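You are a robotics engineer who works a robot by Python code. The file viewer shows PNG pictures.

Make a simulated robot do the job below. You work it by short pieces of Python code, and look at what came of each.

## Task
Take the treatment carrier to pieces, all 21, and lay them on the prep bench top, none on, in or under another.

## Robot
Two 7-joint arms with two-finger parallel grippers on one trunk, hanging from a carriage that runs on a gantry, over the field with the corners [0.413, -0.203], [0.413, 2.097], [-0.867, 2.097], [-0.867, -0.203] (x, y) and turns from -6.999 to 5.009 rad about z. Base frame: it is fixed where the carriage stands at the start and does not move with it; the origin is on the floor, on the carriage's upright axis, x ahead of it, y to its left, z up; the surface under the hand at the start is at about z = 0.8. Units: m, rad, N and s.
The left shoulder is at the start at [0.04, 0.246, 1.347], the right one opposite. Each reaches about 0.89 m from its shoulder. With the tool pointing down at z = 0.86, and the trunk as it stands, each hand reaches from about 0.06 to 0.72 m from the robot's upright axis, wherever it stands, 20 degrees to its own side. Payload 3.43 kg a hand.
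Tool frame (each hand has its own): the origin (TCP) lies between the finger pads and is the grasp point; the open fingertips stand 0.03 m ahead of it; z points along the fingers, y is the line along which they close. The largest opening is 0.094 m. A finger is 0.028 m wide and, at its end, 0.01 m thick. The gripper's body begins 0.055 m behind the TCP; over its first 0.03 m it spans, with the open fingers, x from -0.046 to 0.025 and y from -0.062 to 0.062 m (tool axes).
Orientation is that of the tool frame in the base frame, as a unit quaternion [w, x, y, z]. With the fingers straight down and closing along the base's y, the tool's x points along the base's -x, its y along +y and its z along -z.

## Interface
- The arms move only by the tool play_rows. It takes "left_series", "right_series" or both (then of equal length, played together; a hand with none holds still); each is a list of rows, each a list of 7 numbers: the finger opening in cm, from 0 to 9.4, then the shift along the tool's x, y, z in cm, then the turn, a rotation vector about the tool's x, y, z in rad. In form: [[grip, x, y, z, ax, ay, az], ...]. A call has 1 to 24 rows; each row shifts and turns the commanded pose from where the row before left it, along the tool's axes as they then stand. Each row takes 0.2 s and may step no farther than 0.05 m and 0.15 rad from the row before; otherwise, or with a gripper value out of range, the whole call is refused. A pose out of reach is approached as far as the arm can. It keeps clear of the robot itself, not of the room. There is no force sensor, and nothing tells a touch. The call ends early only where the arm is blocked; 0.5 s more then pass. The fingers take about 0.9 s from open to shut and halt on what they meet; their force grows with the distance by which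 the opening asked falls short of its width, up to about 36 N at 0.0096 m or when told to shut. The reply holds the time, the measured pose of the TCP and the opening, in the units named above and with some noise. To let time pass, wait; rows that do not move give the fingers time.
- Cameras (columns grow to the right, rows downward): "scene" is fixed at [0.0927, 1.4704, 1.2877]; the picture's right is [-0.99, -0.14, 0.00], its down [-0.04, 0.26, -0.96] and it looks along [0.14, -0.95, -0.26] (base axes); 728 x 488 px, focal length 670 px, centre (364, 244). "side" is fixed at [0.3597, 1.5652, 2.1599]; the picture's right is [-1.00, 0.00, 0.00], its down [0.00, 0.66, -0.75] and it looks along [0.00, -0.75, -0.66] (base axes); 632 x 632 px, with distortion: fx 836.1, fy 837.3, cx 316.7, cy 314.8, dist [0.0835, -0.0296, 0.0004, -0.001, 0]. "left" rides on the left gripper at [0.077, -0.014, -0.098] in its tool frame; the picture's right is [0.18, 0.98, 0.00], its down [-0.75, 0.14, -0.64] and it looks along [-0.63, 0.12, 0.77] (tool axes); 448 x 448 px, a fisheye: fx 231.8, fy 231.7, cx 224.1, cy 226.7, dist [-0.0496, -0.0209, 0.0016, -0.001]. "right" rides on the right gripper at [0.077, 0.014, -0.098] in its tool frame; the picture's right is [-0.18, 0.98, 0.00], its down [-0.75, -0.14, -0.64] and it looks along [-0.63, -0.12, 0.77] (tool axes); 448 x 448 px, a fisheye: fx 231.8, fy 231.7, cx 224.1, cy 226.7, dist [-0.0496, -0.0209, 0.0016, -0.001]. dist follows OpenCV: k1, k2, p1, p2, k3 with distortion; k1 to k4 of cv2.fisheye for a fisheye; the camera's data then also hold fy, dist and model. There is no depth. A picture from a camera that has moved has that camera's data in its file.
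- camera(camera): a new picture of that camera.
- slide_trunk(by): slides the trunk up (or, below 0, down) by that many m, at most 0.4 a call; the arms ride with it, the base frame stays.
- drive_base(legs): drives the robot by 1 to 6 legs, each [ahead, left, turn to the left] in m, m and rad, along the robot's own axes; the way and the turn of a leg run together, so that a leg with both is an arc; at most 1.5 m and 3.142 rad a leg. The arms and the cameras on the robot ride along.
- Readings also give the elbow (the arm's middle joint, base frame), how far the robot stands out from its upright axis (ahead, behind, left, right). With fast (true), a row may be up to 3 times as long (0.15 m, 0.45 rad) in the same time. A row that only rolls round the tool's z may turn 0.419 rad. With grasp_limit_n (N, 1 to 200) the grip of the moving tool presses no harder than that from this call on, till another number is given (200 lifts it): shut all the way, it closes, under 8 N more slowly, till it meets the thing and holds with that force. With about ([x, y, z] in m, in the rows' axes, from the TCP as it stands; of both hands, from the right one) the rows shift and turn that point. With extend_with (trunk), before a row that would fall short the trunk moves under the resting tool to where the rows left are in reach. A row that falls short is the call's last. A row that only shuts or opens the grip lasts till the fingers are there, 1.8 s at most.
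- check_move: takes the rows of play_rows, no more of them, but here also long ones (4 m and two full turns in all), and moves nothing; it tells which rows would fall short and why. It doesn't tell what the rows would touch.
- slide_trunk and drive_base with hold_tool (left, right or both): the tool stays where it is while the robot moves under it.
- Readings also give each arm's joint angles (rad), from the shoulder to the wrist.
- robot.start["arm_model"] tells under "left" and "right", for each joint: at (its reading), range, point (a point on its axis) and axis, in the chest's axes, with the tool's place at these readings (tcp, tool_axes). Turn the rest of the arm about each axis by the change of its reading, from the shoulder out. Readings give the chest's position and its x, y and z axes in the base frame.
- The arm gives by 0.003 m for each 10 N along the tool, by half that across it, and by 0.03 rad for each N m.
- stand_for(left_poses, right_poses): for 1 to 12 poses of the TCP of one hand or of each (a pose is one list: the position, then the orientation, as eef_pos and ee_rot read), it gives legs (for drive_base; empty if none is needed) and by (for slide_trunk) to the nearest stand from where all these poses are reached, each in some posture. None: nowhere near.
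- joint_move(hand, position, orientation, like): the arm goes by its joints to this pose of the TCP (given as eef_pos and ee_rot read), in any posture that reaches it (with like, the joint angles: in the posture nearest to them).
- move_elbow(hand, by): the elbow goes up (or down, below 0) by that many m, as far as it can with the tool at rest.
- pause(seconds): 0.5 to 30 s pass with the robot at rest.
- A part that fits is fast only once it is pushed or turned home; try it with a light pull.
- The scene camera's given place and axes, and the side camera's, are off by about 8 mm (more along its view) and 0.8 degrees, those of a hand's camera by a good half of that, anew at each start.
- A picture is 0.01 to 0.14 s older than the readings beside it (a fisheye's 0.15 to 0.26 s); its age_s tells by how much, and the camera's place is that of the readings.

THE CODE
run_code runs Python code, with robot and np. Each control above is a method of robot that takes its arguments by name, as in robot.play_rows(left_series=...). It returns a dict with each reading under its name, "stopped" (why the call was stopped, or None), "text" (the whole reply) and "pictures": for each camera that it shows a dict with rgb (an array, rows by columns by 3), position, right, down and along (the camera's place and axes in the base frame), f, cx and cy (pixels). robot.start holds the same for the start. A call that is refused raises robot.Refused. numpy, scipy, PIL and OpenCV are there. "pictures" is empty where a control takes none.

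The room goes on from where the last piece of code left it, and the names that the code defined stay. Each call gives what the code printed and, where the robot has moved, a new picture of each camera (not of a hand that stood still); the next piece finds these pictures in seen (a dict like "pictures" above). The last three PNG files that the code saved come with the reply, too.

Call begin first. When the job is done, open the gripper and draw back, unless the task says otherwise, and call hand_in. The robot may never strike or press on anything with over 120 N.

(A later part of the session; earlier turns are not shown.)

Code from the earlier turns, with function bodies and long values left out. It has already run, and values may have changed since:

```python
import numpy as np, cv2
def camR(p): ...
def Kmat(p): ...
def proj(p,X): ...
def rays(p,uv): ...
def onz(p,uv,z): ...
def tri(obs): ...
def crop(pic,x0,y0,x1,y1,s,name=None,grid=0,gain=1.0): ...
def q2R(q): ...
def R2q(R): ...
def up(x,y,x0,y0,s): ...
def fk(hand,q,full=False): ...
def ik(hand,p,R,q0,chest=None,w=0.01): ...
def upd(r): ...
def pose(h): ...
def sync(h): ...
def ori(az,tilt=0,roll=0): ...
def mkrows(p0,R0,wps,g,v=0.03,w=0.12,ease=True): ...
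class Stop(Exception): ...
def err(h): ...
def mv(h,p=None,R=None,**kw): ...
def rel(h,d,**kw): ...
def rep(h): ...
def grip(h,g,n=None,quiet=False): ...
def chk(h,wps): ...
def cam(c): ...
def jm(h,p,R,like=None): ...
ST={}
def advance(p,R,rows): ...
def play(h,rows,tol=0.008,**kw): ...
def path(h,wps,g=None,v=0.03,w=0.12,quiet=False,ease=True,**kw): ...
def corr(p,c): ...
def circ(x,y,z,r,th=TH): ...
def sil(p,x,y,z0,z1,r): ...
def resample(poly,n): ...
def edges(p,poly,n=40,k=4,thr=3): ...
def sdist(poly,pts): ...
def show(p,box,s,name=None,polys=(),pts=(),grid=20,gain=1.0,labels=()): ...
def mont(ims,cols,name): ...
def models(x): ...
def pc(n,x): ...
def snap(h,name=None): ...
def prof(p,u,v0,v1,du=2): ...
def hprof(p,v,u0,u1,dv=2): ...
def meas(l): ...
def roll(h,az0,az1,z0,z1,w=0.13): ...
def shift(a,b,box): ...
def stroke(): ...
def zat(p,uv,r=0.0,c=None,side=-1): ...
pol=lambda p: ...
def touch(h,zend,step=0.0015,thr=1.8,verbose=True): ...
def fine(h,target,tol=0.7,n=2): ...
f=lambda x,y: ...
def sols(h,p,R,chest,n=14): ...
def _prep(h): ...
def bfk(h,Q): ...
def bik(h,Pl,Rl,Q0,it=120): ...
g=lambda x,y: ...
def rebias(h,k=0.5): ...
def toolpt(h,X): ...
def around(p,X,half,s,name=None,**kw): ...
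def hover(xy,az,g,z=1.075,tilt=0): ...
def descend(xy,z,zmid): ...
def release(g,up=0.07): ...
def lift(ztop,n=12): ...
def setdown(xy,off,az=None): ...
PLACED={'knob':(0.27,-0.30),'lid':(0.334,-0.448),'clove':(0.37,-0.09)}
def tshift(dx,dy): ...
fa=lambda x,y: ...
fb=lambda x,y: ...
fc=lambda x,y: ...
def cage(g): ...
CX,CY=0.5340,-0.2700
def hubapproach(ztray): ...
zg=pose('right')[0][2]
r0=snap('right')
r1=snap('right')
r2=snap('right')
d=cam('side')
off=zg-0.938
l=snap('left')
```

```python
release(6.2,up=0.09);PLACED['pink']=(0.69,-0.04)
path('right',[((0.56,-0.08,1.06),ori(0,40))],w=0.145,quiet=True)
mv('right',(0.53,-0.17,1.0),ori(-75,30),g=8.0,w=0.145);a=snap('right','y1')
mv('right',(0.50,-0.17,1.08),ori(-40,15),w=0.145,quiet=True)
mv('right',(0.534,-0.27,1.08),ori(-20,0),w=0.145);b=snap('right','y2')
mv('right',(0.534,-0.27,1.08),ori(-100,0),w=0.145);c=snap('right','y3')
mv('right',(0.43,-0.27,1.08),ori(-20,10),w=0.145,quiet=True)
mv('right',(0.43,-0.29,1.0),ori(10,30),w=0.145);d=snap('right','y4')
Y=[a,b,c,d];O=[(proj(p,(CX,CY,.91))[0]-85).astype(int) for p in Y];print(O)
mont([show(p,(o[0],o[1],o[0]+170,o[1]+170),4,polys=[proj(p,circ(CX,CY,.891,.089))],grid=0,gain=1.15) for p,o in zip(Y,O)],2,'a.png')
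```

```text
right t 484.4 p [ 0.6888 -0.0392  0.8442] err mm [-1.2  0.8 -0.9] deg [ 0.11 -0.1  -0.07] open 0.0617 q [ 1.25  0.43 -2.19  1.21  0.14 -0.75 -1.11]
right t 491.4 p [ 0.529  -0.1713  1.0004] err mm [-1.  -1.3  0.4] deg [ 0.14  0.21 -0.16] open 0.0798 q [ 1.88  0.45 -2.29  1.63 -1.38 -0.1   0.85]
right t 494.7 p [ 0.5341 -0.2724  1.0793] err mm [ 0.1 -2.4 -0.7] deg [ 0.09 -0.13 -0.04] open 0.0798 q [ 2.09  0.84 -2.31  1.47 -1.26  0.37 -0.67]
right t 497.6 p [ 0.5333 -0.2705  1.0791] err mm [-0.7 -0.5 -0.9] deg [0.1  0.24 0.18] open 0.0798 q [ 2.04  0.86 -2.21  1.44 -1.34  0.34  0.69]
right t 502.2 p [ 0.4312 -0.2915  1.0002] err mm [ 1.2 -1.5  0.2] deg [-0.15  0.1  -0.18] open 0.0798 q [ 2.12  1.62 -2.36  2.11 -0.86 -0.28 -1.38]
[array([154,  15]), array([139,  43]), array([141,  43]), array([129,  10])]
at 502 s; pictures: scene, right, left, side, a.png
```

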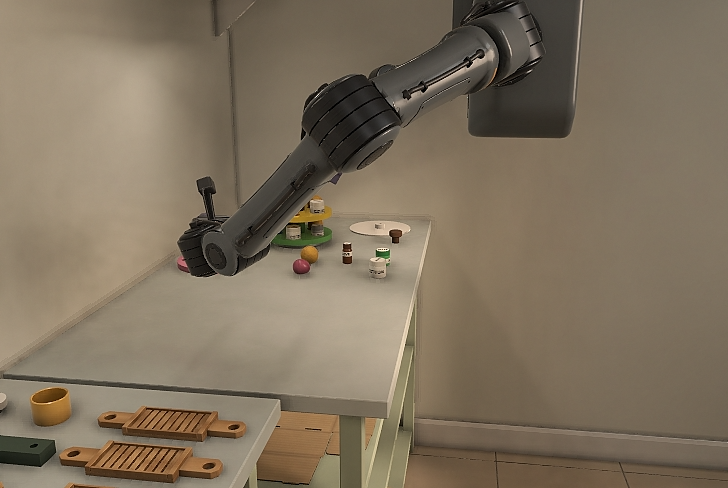

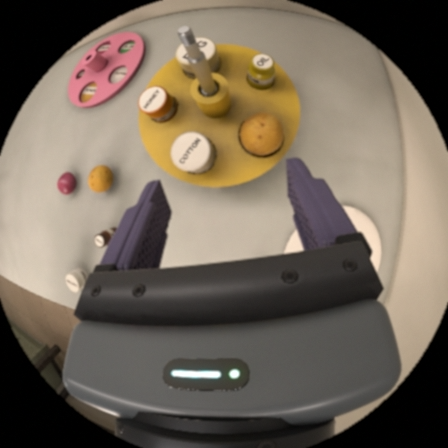

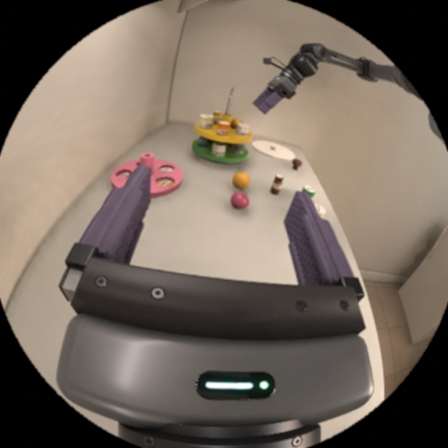

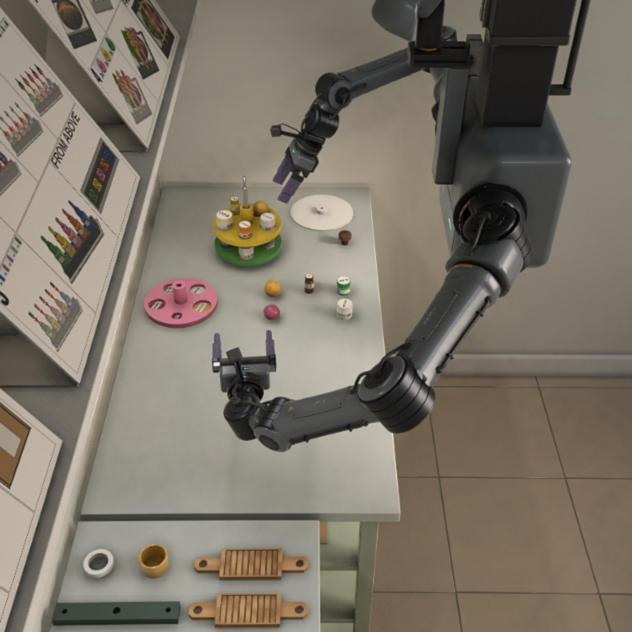

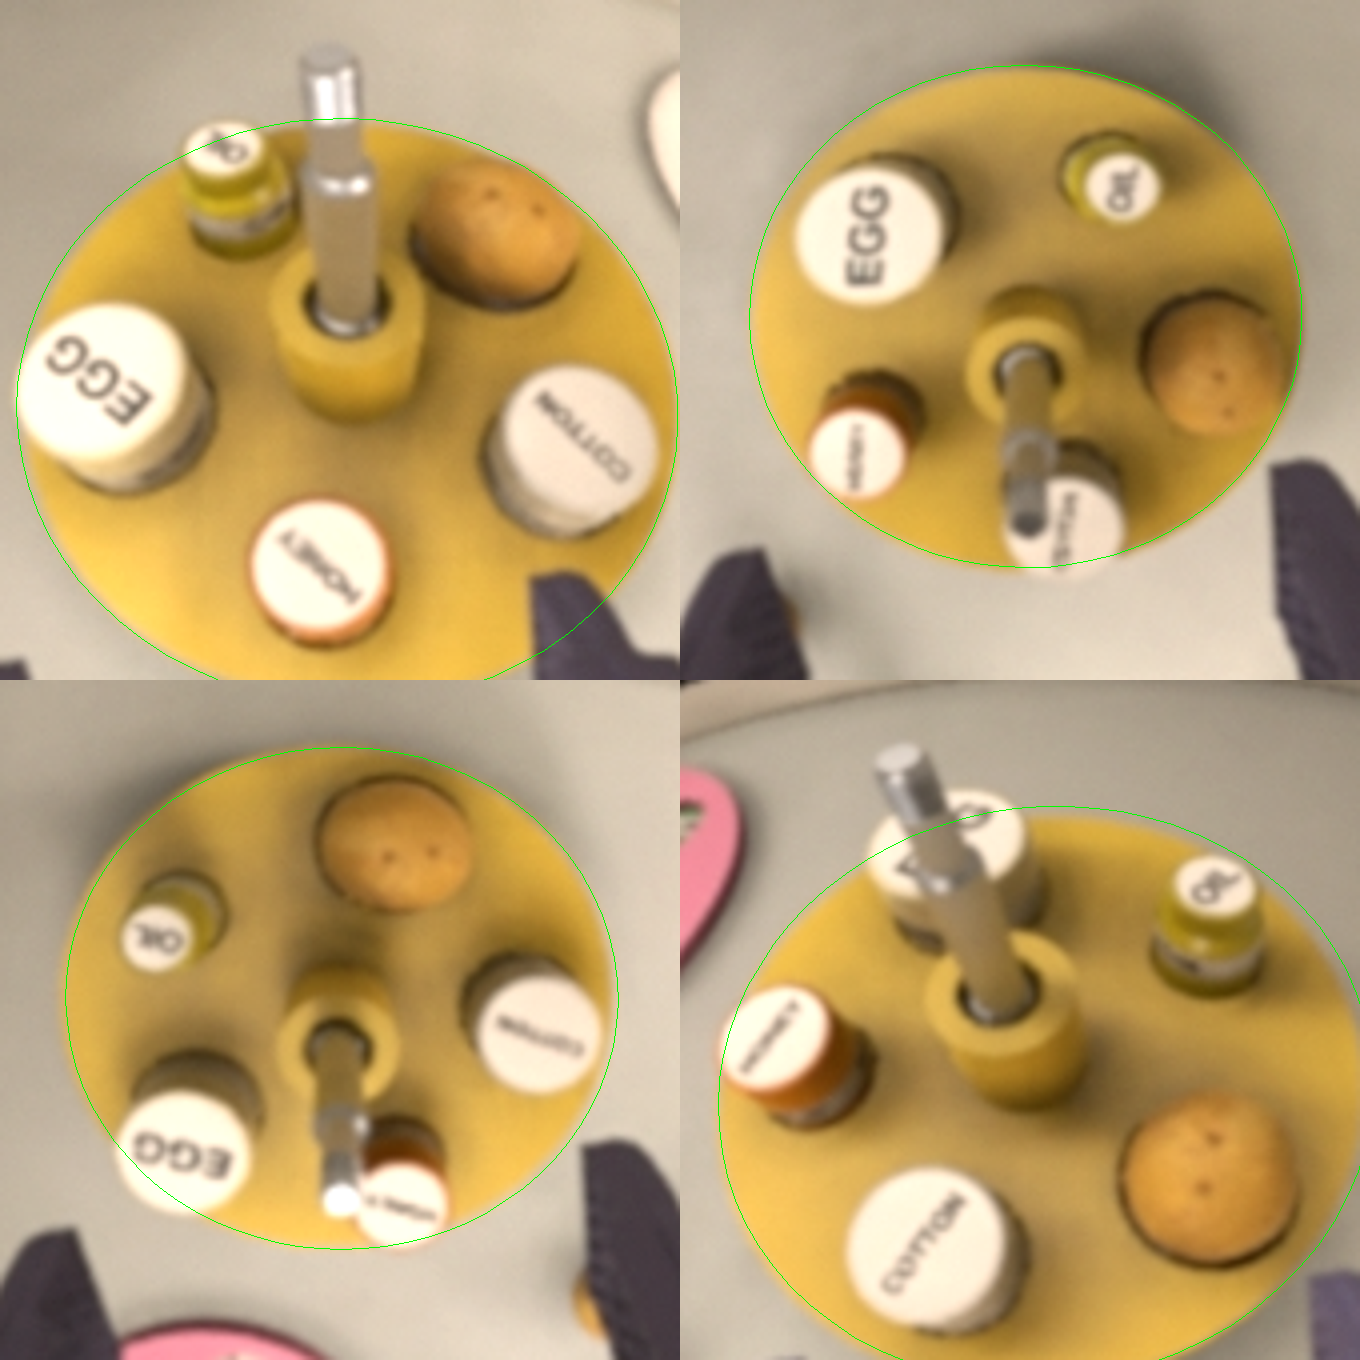

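```python
def mtri(Y,O,picks,s=4,W=680):
    obs=[]
    for x,y in picks:
        i=int(x//W)+2*int(y//W);obs.append((Y[i],(O[i][0]+(x%W)/s-.5,O[i][1]+(y%W)/s-.5)))
    X,res=tri(obs);return X,res,obs
def items(Y,O,pk):
    out={}
    for n,(picks,wpx) in pk.items():
        X,res,obs=mtri(Y,O,picks);p,uv=obs[0]
        dia=np.linalg.norm(onz(p,(uv[0]-wpx/8,uv[1]),X[2])-onz(p,(uv[0]+wpx/8,uv[1]),X[2]))
        d=X[:2]-[CX,CY];ang=np.degrees(np.arctan2(d[1],d[0]));out[n]=(X,dia,ang)
        print(n,X,'dia',round(dia,4),'R',np.linalg.norm(d).round(4),'ang',round(ang,1),res)
    return out
YI=items(Y,O,{'egg':([(869,237),(104,381),(183,1152),(947,843)],147),
 'oil':([(1123,188),(223,149),(157,938),(1216,886)],74),
 'potato':([(1215,370),(499,228),(399,847),(1211,1173)],136),
 'cotton':([(580,440),(1066,527),(540,1034),(927,1247)],155),
 'honey':([(320,563),(857,453),(402,1203),(776,1037)],134),
 'hub':([(347,303),(1028,370),(340,1047),(998,992)],155),
 'rod':([(329,62),(1027,522),(341,1201),(900,762)],56)})
```

```text
egg [ 0.5881 -0.2522  0.9234] dia 0.0409 R 0.0569 ang 18.2 [[-0.3, -0.5], [-1.3, 0.3], [2.5, -0.2], [1.4, -0.9]]
oil [ 0.5669 -0.3174  0.9303] dia 0.0193 R 0.0577 ang -55.2 [[-0.9, -0.7], [-0.5, 0.0], [2.3, -0.1], [1.7, -0.6]]
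potato [ 0.498  -0.316   0.9017] dia 0.0435 R 0.0584 ang -128.0 [[-0.7, -0.9], [-0.2, -0.4], [1.9, 0.4], [1.1, -0.3]]
cotton [ 0.4774 -0.2513  0.9167] dia 0.0379 R 0.0596 ang 161.7 [[0.2, -0.0], [-0.6, -0.7], [1.6, 0.0], [0.7, -1.1]]
honey [ 0.5334 -0.212   0.922 ] dia 0.029 R 0.058 ang 90.6 [[-0.2, 0.7], [0.3, -0.7], [1.6, 0.1], [0.6, -1.3]]
hub [ 0.5331 -0.27    0.9353] dia 0.0329 R 0.0009 ang -179.8 [[-0.5, 0.4], [-0.5, -0.1], [1.6, 0.6], [2.3, -0.8]]
rod [ 0.5329 -0.2698  1.0269] dia 0.007 R 0.0011 ang 172.1 [[-1.0, 0.2], [-0.8, -0.8], [2.9, -0.7], [1.2, -1.7]]
at 502 s; pictures: none, as the robot has not moved
```

```python
def gxy(X,ang,out=0.003): return (X[0]+out*np.cos(np.radians(ang)),X[1]+out*np.sin(np.radians(ang)))
mv('right',(0.44,-0.28,1.085),ori(10,10),w=0.145,quiet=True)
X=np.array([0.5890,-0.2520]);xy=gxy(X,18)
hover(xy,18,5.9,z=1.08)
mv('right',(*xy,0.985),None,v=0.02);rebias('right')
mv('left',(0.56,0.06,0.96),ori(-88,92))
l=snap('left');r=snap('right')
mont([around(l,(0.56,-0.26,1.0),55,6),show(r,(150,100,300,250),4,polys=[sil(r,*X,.891,.9234,.0205)])],2,'a.png')
```

```text
right t 505.6 p [ 0.5937 -0.2509  1.0781] err mm [ 1.8  0.2 -1.9] deg [-0.11 -0.02  0.19] open 0.0584 q [ 1.98  0.64 -2.24  1.16 -1.32  0.46 -1.43]
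right t 507.4 p [ 0.5913 -0.2522  0.9856] err mm [-0.6 -1.1  0.6] deg [-0.08 -0.01  0.01] open 0.0584 q [ 1.79  0.65 -2.22  1.14 -1.16  0.37 -1.39]
left t 510.2 p [0.562  0.0559 0.9594] err mm [ 2.  -4.1 -0.6] deg [-0.06 -0.19  0.07] open 0.0941 q [ 1.03  0.31 -1.76  1.04  0.34  0.8  -1.92]
at 510 s; pictures: scene, right, left, side, a.png
```

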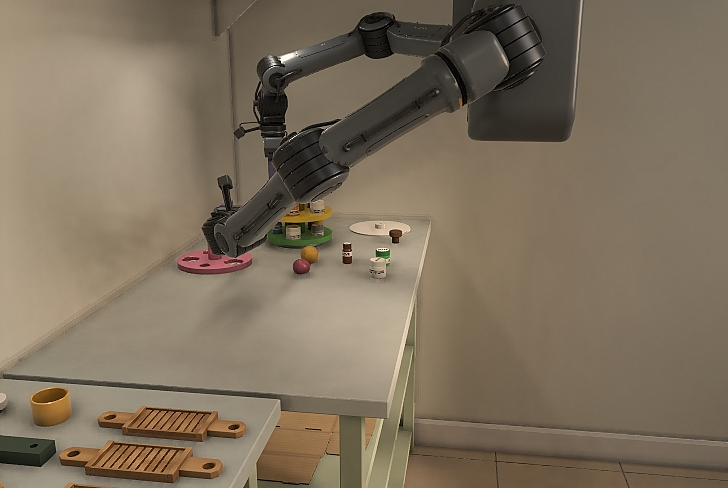

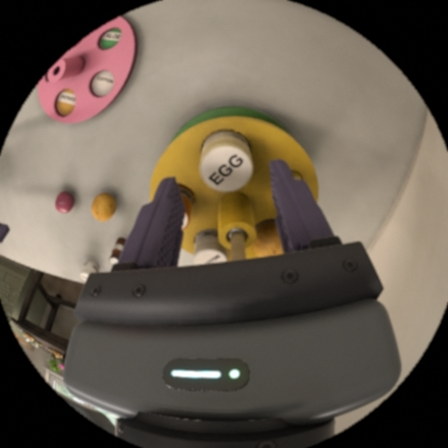

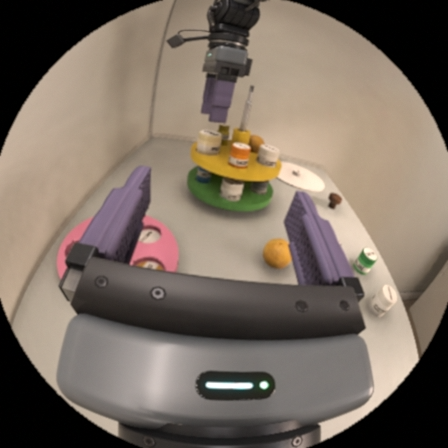

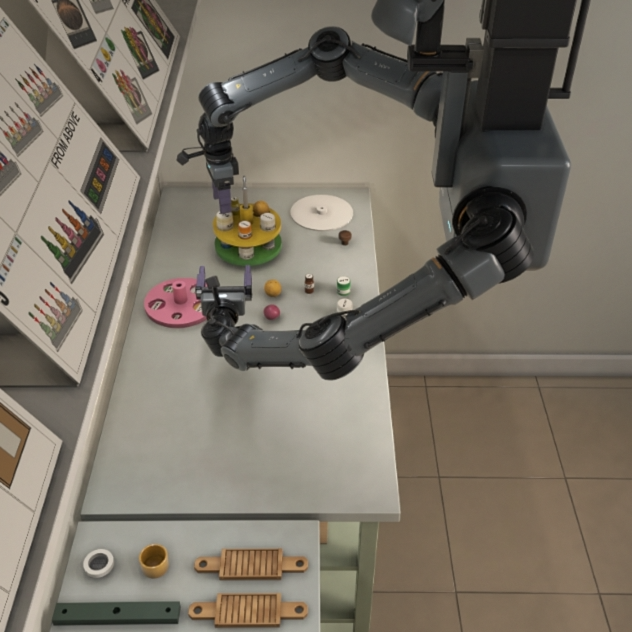

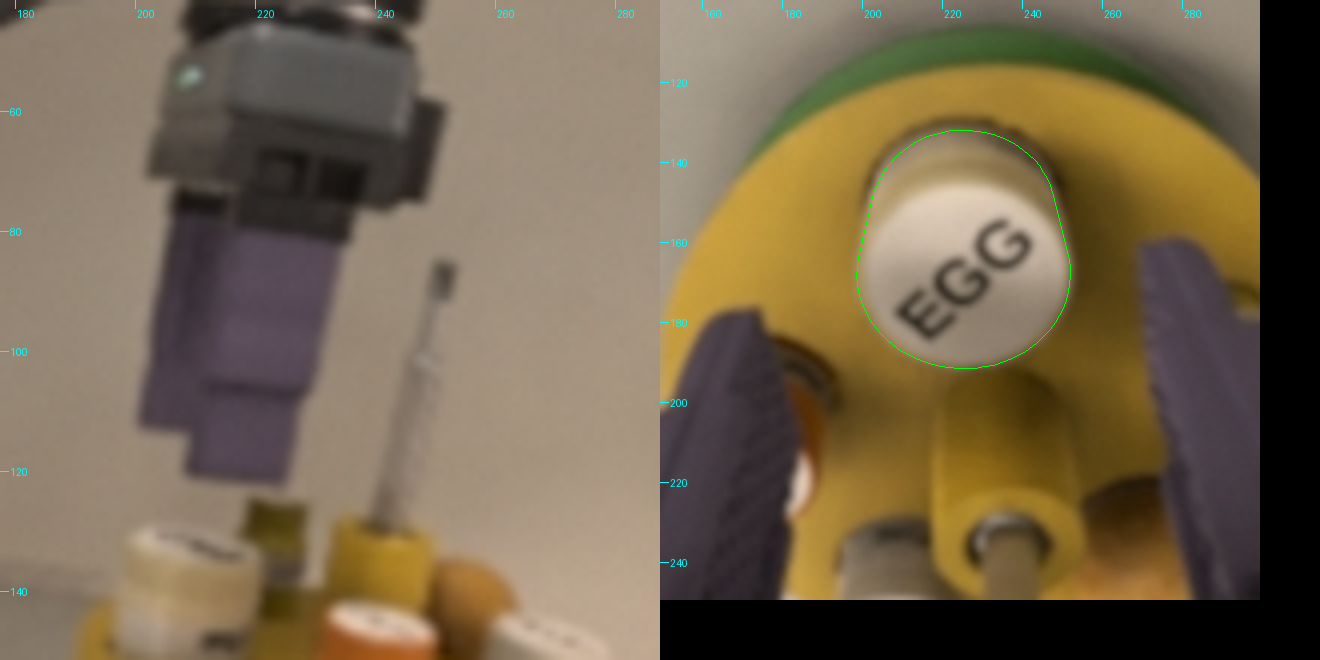

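```python
mv('right',(*xy,0.95),None,v=0.01,quiet=True)
mv('right',(*xy,0.9245),None,v=0.008)
l=snap('left');r=snap('right')
mont([around(l,(0.56,-0.26,0.98),55,6),show(r,(150,120,300,270),4,polys=[sil(r,*X,.891,.9234,.0205)])],2,'a.png')
```

```text
right t 513.2 p [ 0.5908 -0.25    0.9235] err mm [-1.1  1.1 -1. ] deg [-0.06 -0.01  0.01] open 0.0584 q [ 1.64  0.64 -2.15  1.06 -1.11  0.3  -1.42]
at 513 s; pictures: scene, right, side, a.png
```

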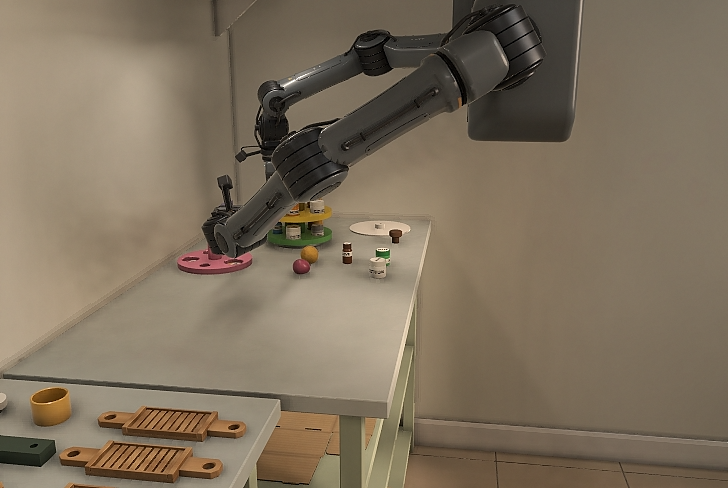

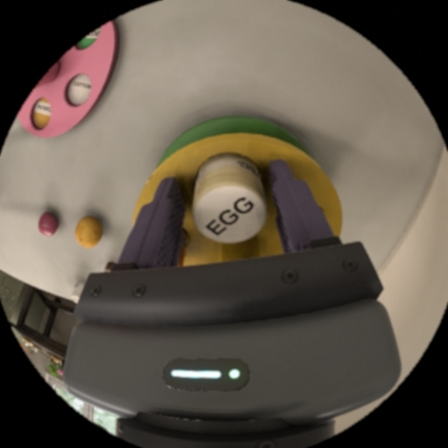

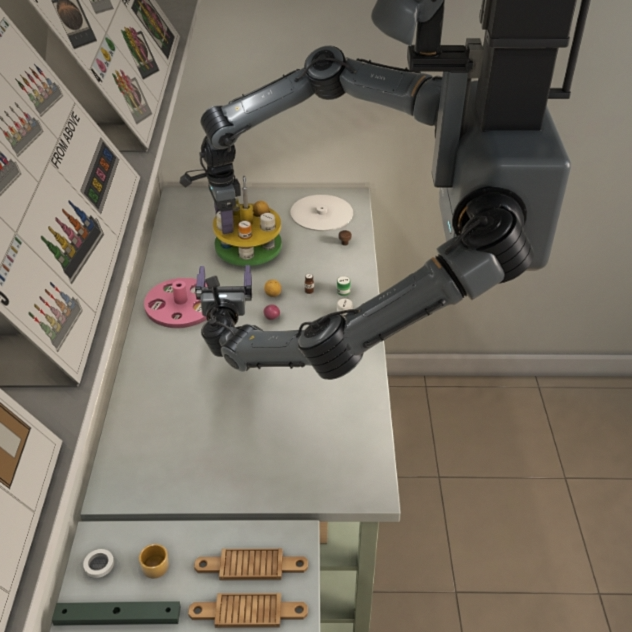

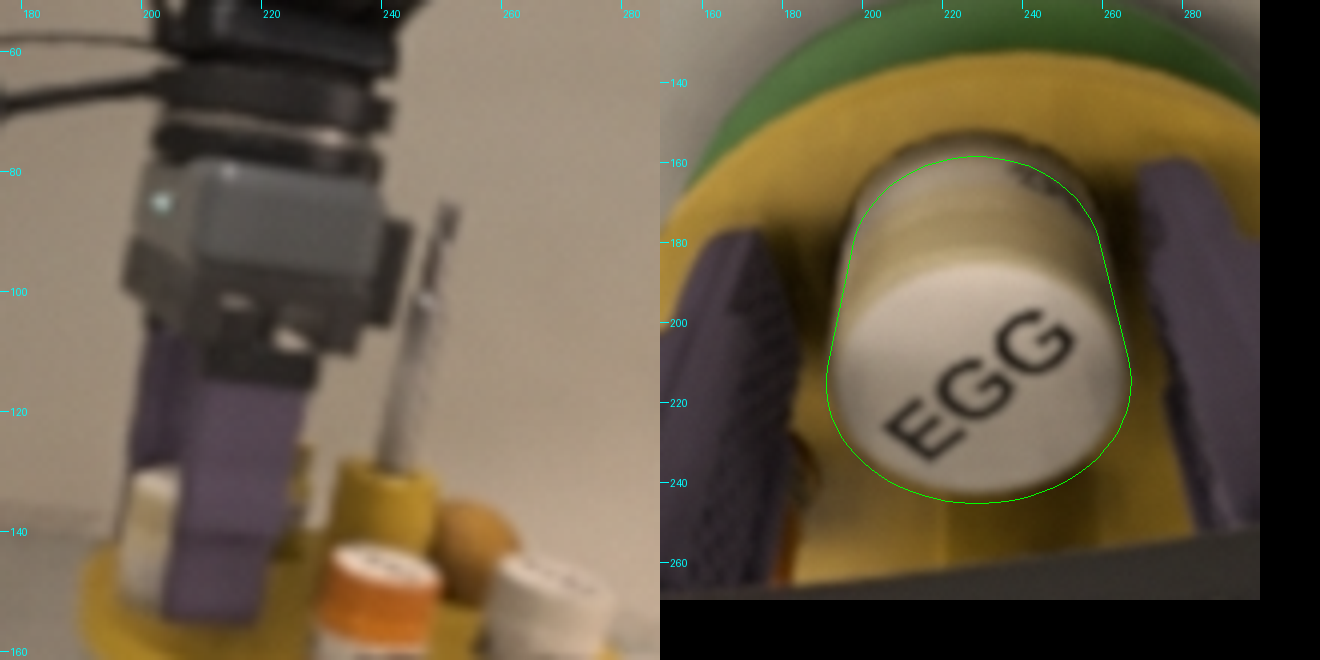

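```python
mv('left',(0.52,0.38,1.0),ori(-88,85))
tshift(0,0.0012)
zg=lift(1.01);o=ST['right_opening'];assert 0.036<o<0.044
path('right',[((0.58,-0.13,1.02),ori(30,0)),((0.38,0.05,0.98),ori(55,0)),((0.28,0.09,0.93),ori(60,0))],w=0.145)
setdown((0.28,0.09),zg-0.8817)
r=snap('right');show(r,(150,120,300,270),3,'a.png')
```

```text
left t 516.3 p [0.518  0.3804 0.9993] err mm [-2.   0.4 -0.7] deg [-0.01  0.08  0.13] open 0.0941 q [ 1.22  1.02 -1.91  1.39  0.31  1.12 -1.92]
right t 518.6 p [ 0.5911 -0.2512  0.9249] err mm [-1.1  1.   0.4] deg [-0.06 -0.01  0.14] open 0.0415 q [ 1.64  0.64 -2.16  1.06 -1.11  0.3  -1.42]
right t 522.0 p [ 0.594  -0.2521  1.0088] err mm [ 1.8  0.1 -1.2] deg [ 0.07 -0.11  0.14] open 0.0415 q [ 1.82  0.67 -2.17  1.14 -1.24  0.36 -1.42]
right t 527.9 p [0.2775 0.0889 0.9309] err mm [-2.5 -1.1  0.9] deg [0.2  0.11 0.1 ] open 0.0415 q [ 1.62  0.25 -2.01  2.22 -1.19 -0.21 -0.71]
[(0.8482, 0.8486, 0.4), (0.8467, 0.8479, 1.2), (0.8452, 0.8467, 1.5), (0.8437, 0.8454, 1.7), (0.8422, 0.8439, 1.7), (0.8407, 0.8438, 3.1)]
contact offset 0.0438 expected 0.0432 open 0.0415
at 533 s; pictures: scene, right, left, side, a.png
```

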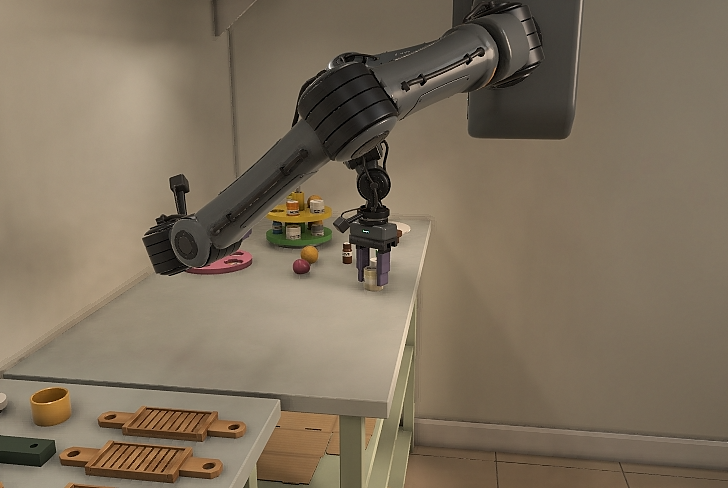

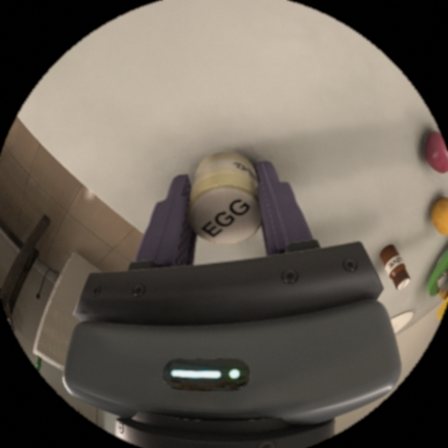

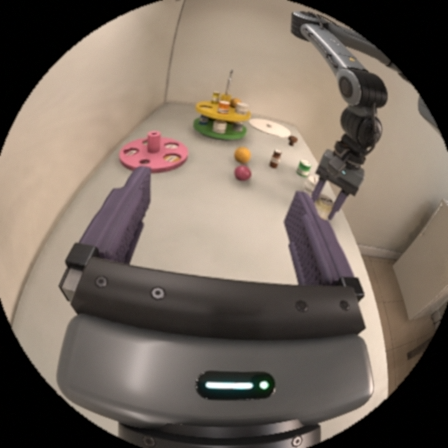

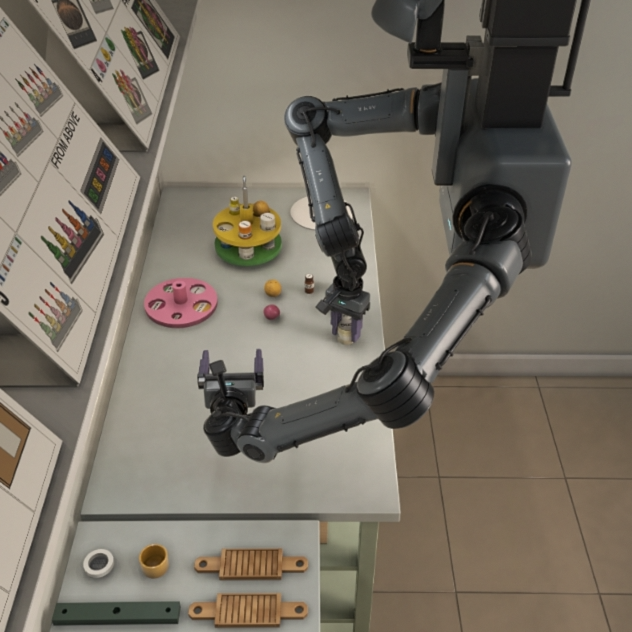

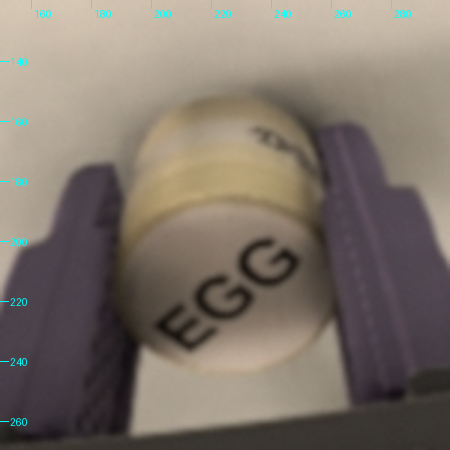

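```python
def approach(X,ang,az,g,ztray,r,ztop,pre=(),zt=0.0335):
    xy=gxy(X,ang)
    if pre: path('right',list(pre),w=0.145,quiet=True)
    hover(xy,az,g,z=1.08)
    mv('right',(*xy,max(ztray+0.095,0.985)),None,v=0.02,quiet=True);rebias('right')
    if ztray<0.85: mv('right',(*xy,ztray+0.09),None,v=0.012,quiet=True);rebias('right')
    a=snap('right')
    mv('right',(*xy,ztray+zt),None,v=0.009);print(ST['right_elbow'],ST['stands out'])
    b=snap('right')
    return [show(a,(150,100,300,250),4,polys=[sil(a,*X,ztray,ztop,r)]),show(b,(150,120,300,270),4,polys=[sil(b,*X,ztray,ztop,r)])]
release(6.0,up=0.08);PLACED['egg']=(0.28,0.09)
mont(approach((0.5338,-0.2120),90,90,4.8,0.891,0.0145,0.922,pre=[((0.40,0.0,1.0),ori(65,0)),((0.50,-0.13,1.07),ori(80,0))]),2,'a.png')
```

```text
right t 535.1 p [0.2777 0.09   0.8439] err mm [-2.3  0.   0.8] deg [ 0.05  0.03 -0.02] open 0.0604 q [ 1.44  0.21 -2.13  2.02 -1.08 -0.36 -0.87]
right t 542.1 p [ 0.5339 -0.2104  1.0795] err mm [ 0.1 -1.4 -0.5] deg [-0.08 -0.08  0.  ] open 0.0485 q [ 2.06  0.78 -2.21  1.55 -1.3   0.35 -2.44]
right t 546.0 p [ 0.5342 -0.2096  0.9256] err mm [ 0.4 -0.6  1.1] deg [-0.05 -0.05  0.  ] open 0.0485 q [ 1.73  0.75 -2.2   1.45 -1.07  0.17 -2.44]
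[0.2984, -0.3154, 1.3226] [0.592, 0.094, 0.592, 0.542]
at 546 s; pictures: scene, right, side, a.png
```

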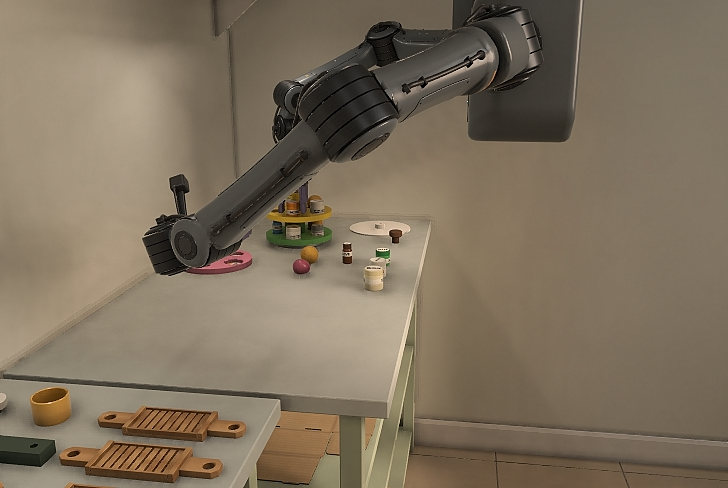

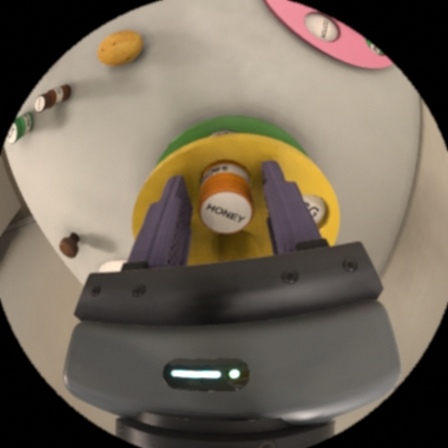

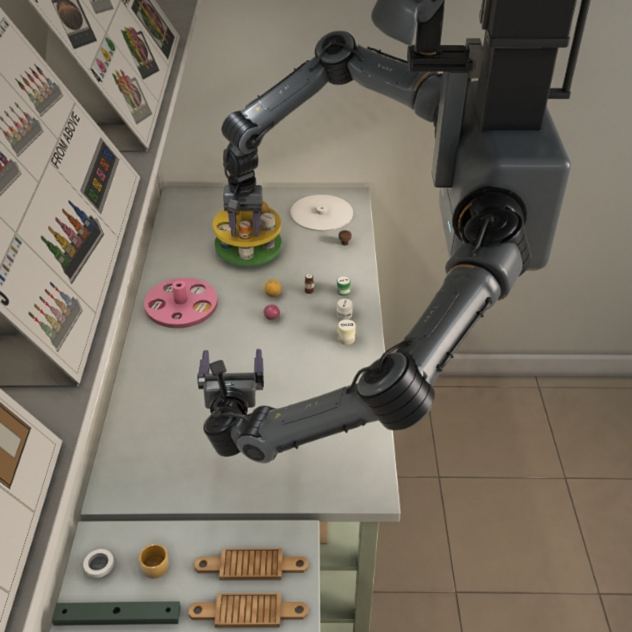

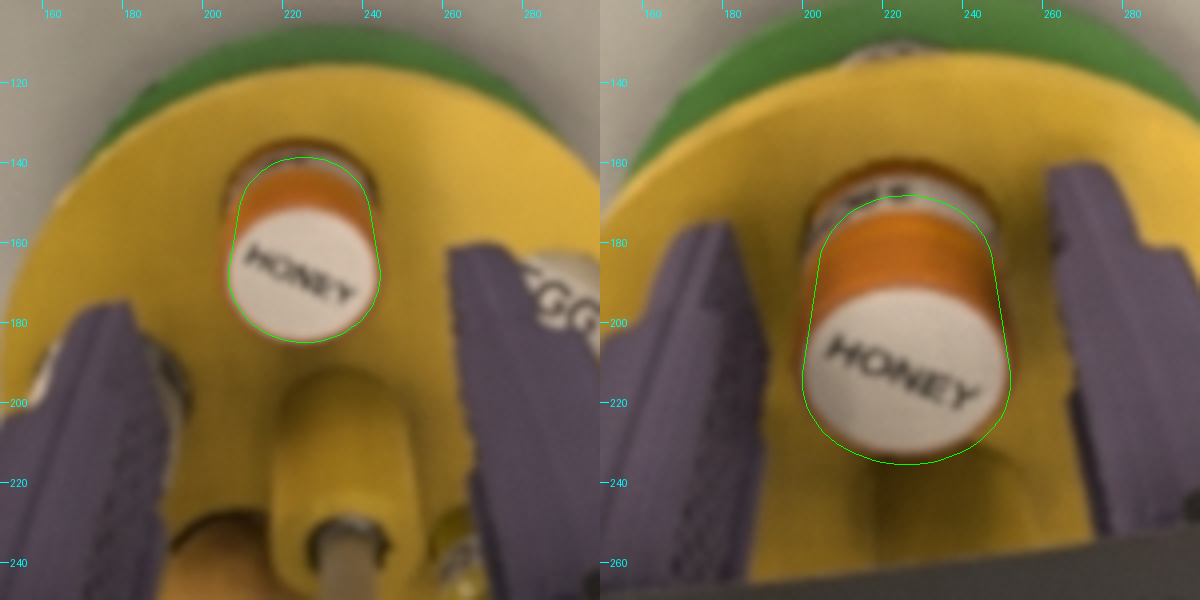

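```python
def carry(name,slot,ztop,floor,via,wrange,gopen,n=12,az=50,rel_=True):
    zg=lift(ztop,n);o=ST['right_opening'];assert wrange[0]<o<wrange[1],o
    path('right',list(via)+[((slot[0],slot[1],0.93),ori(az,0))],w=0.145)
    assert abs(ST['right_opening']-o)<0.002
    off=zg-floor;setdown(slot,off)
    assert pose('right')[0][2]-0.8-off<0.0035
    PLACED[name]=slot
    if rel_:
        release(gopen,up=0.08);r=snap('right');return [show(r,(150,90,300,240),3)]
    return []
i0=carry('honey',(0.37,0.0),1.01,0.8817,[((0.48,-0.10,1.0),ori(70,0))],(0.026,0.034),5.0)
i1=approach((0.5675,-0.3172),-55,-55,4.2,0.891,0.012,0.930,pre=[((0.44,-0.08,1.04),ori(20,0)),((0.50,-0.17,1.085),ori(-10,0))])
mont(i0+i1,3,'a.png')
```

```text
right t 547.8 p [ 0.5341 -0.2096  0.9256] err mm [ 0.3 -0.6  1.1] deg [0.04 0.04 0.  ] open 0.0315 q [ 1.73  0.75 -2.2   1.45 -1.07  0.17 -2.44]
right t 551.0 p [ 0.5333 -0.2077  1.0108] err mm [-0.5  1.3  0.8] deg [-0.05 -0.05  0.  ] open 0.0314 q [ 1.89  0.79 -2.15  1.53 -1.23  0.23 -2.44]
right t 554.4 p [0.3701 0.0002 0.9307] err mm [0.1 0.2 0.7] deg [-0.06 -0.15  0.05] open 0.0314 q [ 1.61  0.57 -1.98  2.08 -1.22 -0.16 -0.99]
[(0.8489, 0.849, 0.1), (0.8474, 0.8468, -0.6), (0.8459, 0.8457, -0.2), (0.8444, 0.8457, 1.3), (0.8429, 0.8456, 2.7)]
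contact offset 0.0456 expected 0.0439 open 0.0315
right t 561.2 p [0.3685 0.0014 0.8444] err mm [-1.5  1.4 -0.5] deg [-0.04 -0.11  0.04] open 0.0502 q [ 1.46  0.52 -2.08  1.92 -1.07 -0.28 -1.1 ]
right t 568.5 p [ 0.5701 -0.3197  1.0754] err mm [ 0.9 -0.  -4.6] deg [0.06 0.36 0.13] open 0.0442 q [ 1.96  0.77 -2.21  1.12 -1.37  0.4  -0.32]
right t 573.1 p [ 0.5692 -0.3194  0.9229] err mm [-0.   0.3 -1.6] deg [-0.02  0.16 -0.04] open 0.043 q [ 1.64  0.75 -2.17  1.04 -1.11  0.31 -0.28]
[0.2985, -0.3165, 1.2994] [0.628, 0.094, 0.592, 0.558]
at 573 s; pictures: scene, right, side, a.png
```

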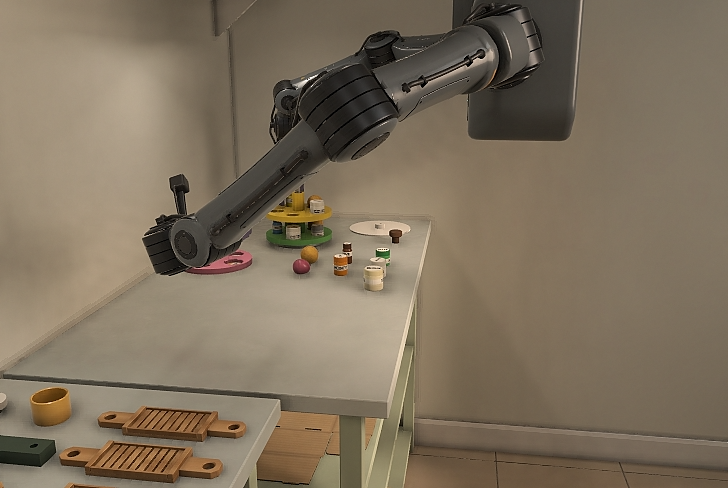

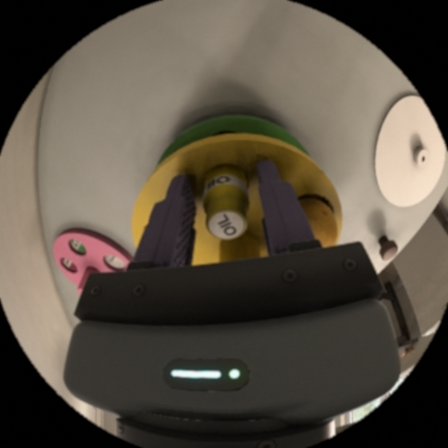

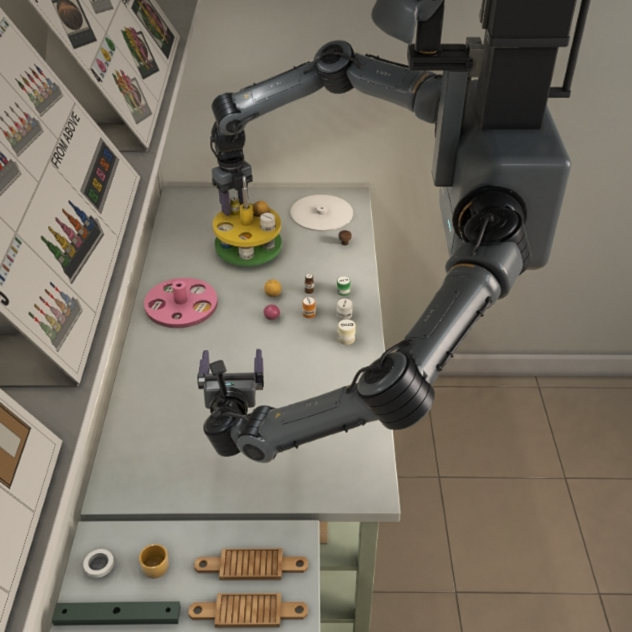

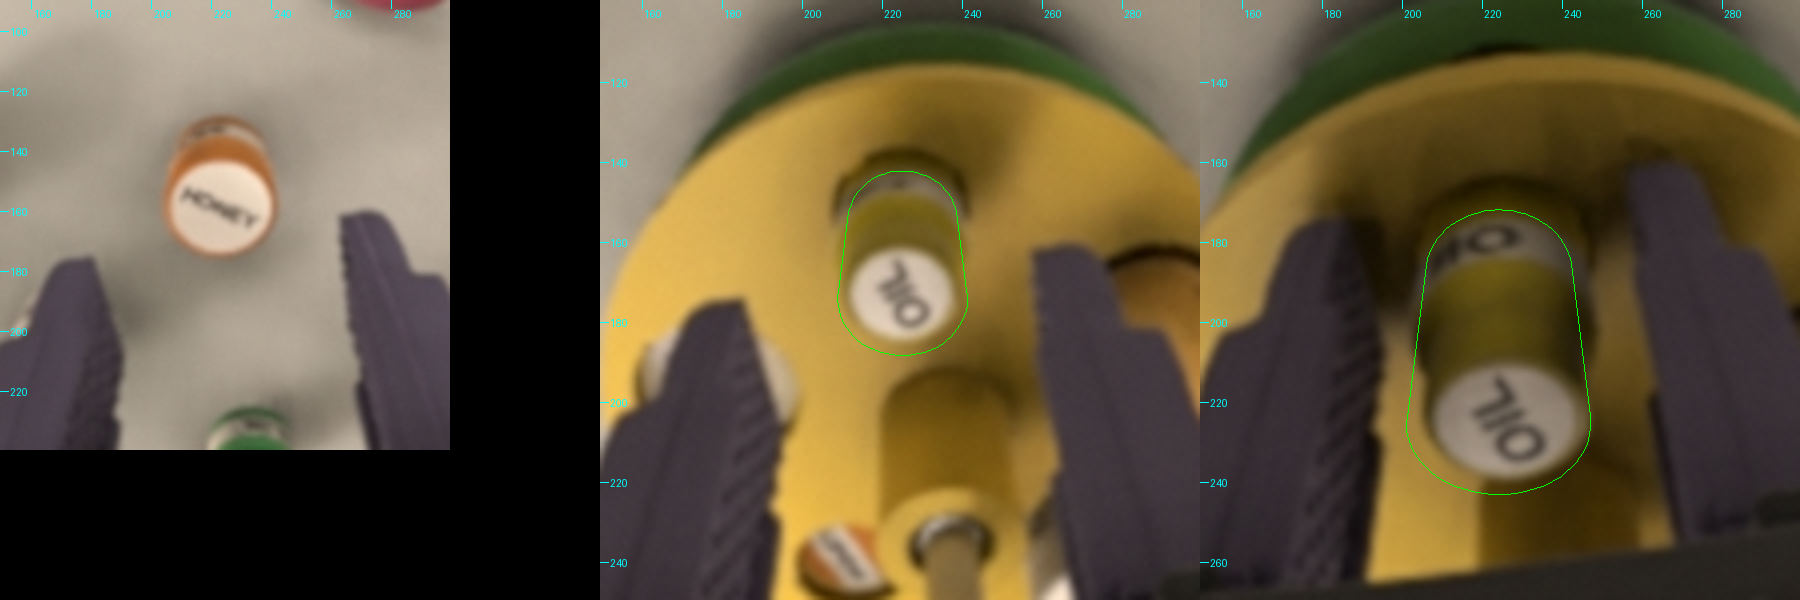

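```python
i0=carry('oil',(0.37,0.09),1.10,0.8817,[((0.50,-0.15,1.095),ori(-10,0)),((0.42,0.03,1.0),ori(35,0))],(0.02,0.029),4.6)
i1=approach((0.4988,-0.3160),-128,-128,6.0,0.891,0.021,0.91,pre=[((0.44,-0.04,1.04),ori(0,0)),((0.48,-0.17,1.085),ori(-60,0))],zt=0.033)
mont(i0+i1,3,'a.png')
```

```text
right t 574.9 p [ 0.5692 -0.3194  0.9227] err mm [-0.   0.3 -1.8] deg [-0.02  0.16 -0.04] open 0.026 q [ 1.63  0.75 -2.17  1.04 -1.11  0.31 -0.28]
right t 579.1 p [ 0.57   -0.3172  1.0997] err mm [ 0.8  2.5 -0.3] deg [ 0.08  0.11 -0.04] open 0.026 q [ 2.01  0.76 -2.23  1.12 -1.4   0.43 -0.33]
right t 585.0 p [0.3708 0.0894 0.9305] err mm [ 0.8 -0.6  0.5] deg [ 0.06  0.41 -0.1 ] open 0.026 q [ 1.77  0.23 -2.13  1.98 -1.02 -0.01 -0.77]
[(0.846, 0.8459, -0.1), (0.8445, 0.8459, 1.4), (0.843, 0.8429, -0.1), (0.8415, 0.8428, 1.3), (0.84, 0.8428, 2.8)]
contact offset 0.0428 expected 0.041 open 0.026
right t 592.1 p [0.3693 0.0891 0.8432] err mm [-0.7 -0.9  1.1] deg [ 0.2   0.25 -0.15] open 0.0461 q [ 1.56  0.18 -2.21  1.8  -0.94 -0.14 -0.88]
right t 600.9 p [ 0.4978 -0.3187  1.0785] err mm [ 0.8 -0.3 -1.5] deg [0.   0.   0.05] open 0.0599 q [ 2.09  1.02 -2.21  1.52 -1.4   0.27  1.09]
right t 604.8 p [ 0.4992 -0.3163  0.9245] err mm [2.2 2.1 0.5] deg [0.   0.   0.03] open 0.0599 q [ 1.73  0.98 -2.19  1.43 -1.1   0.15  1.11]
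[0.2424, -0.3699, 1.3139] [0.579, 0.094, 0.592, 0.591]
at 605 s; pictures: scene, right, side, a.png
```

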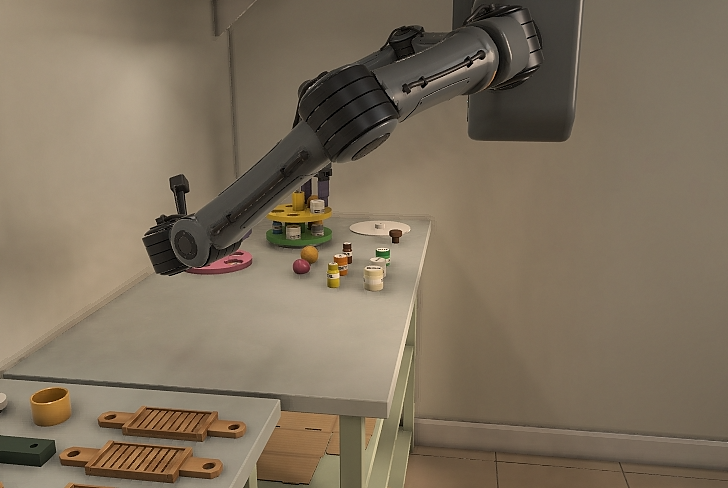

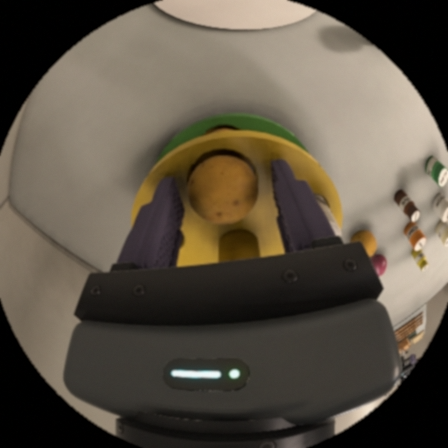

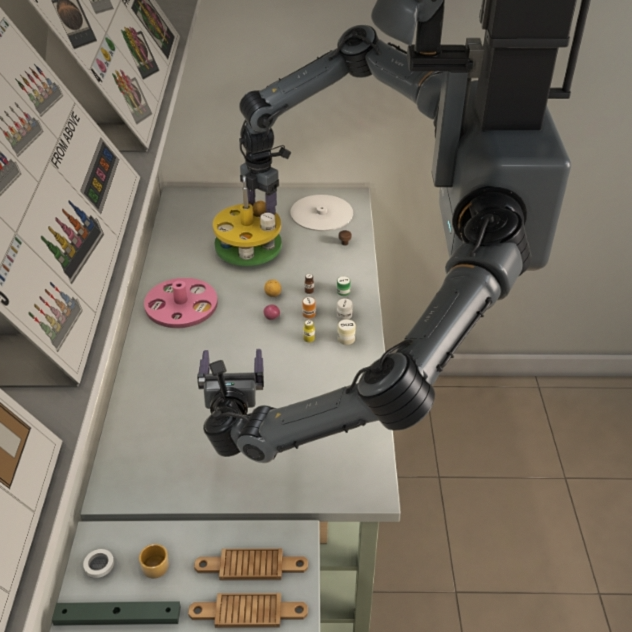

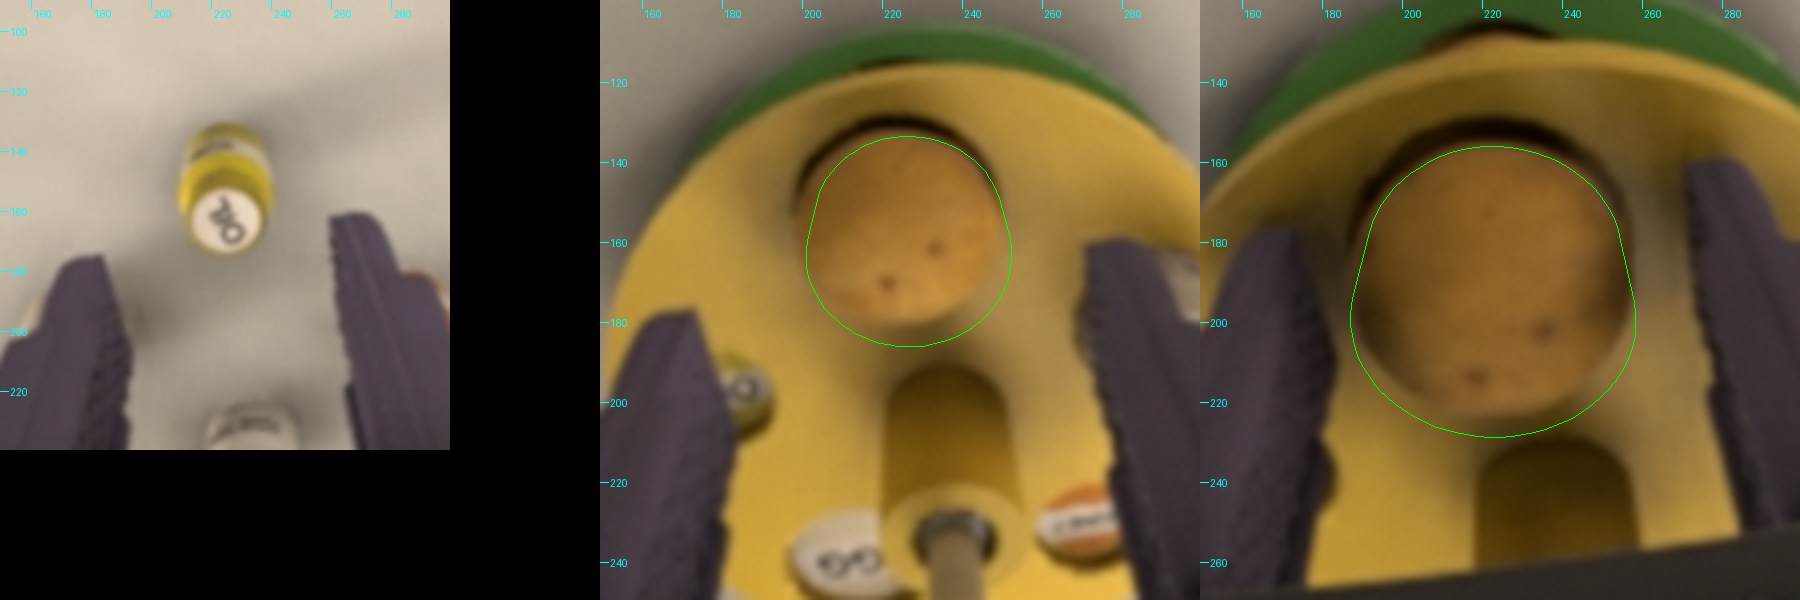

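```python
tshift(0.002,-0.001);rep('right')
carry('potato2',(0.46,0.10),1.10,0.8817,[((0.46,-0.17,1.095),ori(-70,0)),((0.46,0.0,1.02),ori(10,0))],(0.036,0.047),6.0,n=9,rel_=False)
mont(cage(5.2),2,'a.png')
```

```text
right t 605.3 p [ 0.4977 -0.3194  0.9241] err mm [1.2 1.2 0.1] deg [0.   0.   0.03] open 0.0599 q [ 1.73  0.99 -2.19  1.43 -1.1   0.16  1.1 ]
right t 607.3 p [ 0.4978 -0.32    0.9234] err mm [ 1.3  0.6 -0.6] deg [0.   0.   0.03] open 0.0423 q [ 1.73  0.98 -2.19  1.42 -1.1   0.16  1.1 ]
right t 611.3 p [ 0.4983 -0.319   1.101 ] err mm [1.8 1.6 1. ] deg [0.   0.   0.03] open 0.0423 q [ 2.16  1.   -2.24  1.52 -1.42  0.31  1.08]
right t 617.8 p [0.4601 0.1022 0.9318] err mm [0.1 2.2 1.8] deg [-0.2   0.16 -0.1 ] open 0.0423 q [ 1.83  0.1  -2.27  1.66 -0.88  0.21 -0.91]
[(0.8467, 0.8474, 0.7), (0.8452, 0.8461, 0.9), (0.8437, 0.8446, 0.9), (0.8422, 0.8443, 2.1), (0.8407, 0.8442, 3.5)]
contact offset 0.0442 expected 0.0417 open 0.0423
right t 624.5 p [0.4602 0.1024 0.8443] err mm [0.2 2.4 0.8] deg [-0.15  0.12 -0.15] open 0.0523 q [ 1.59  0.09 -2.25  1.49 -0.9   0.07 -1.03]
at 626 s; pictures: scene, right, side, a.png
```

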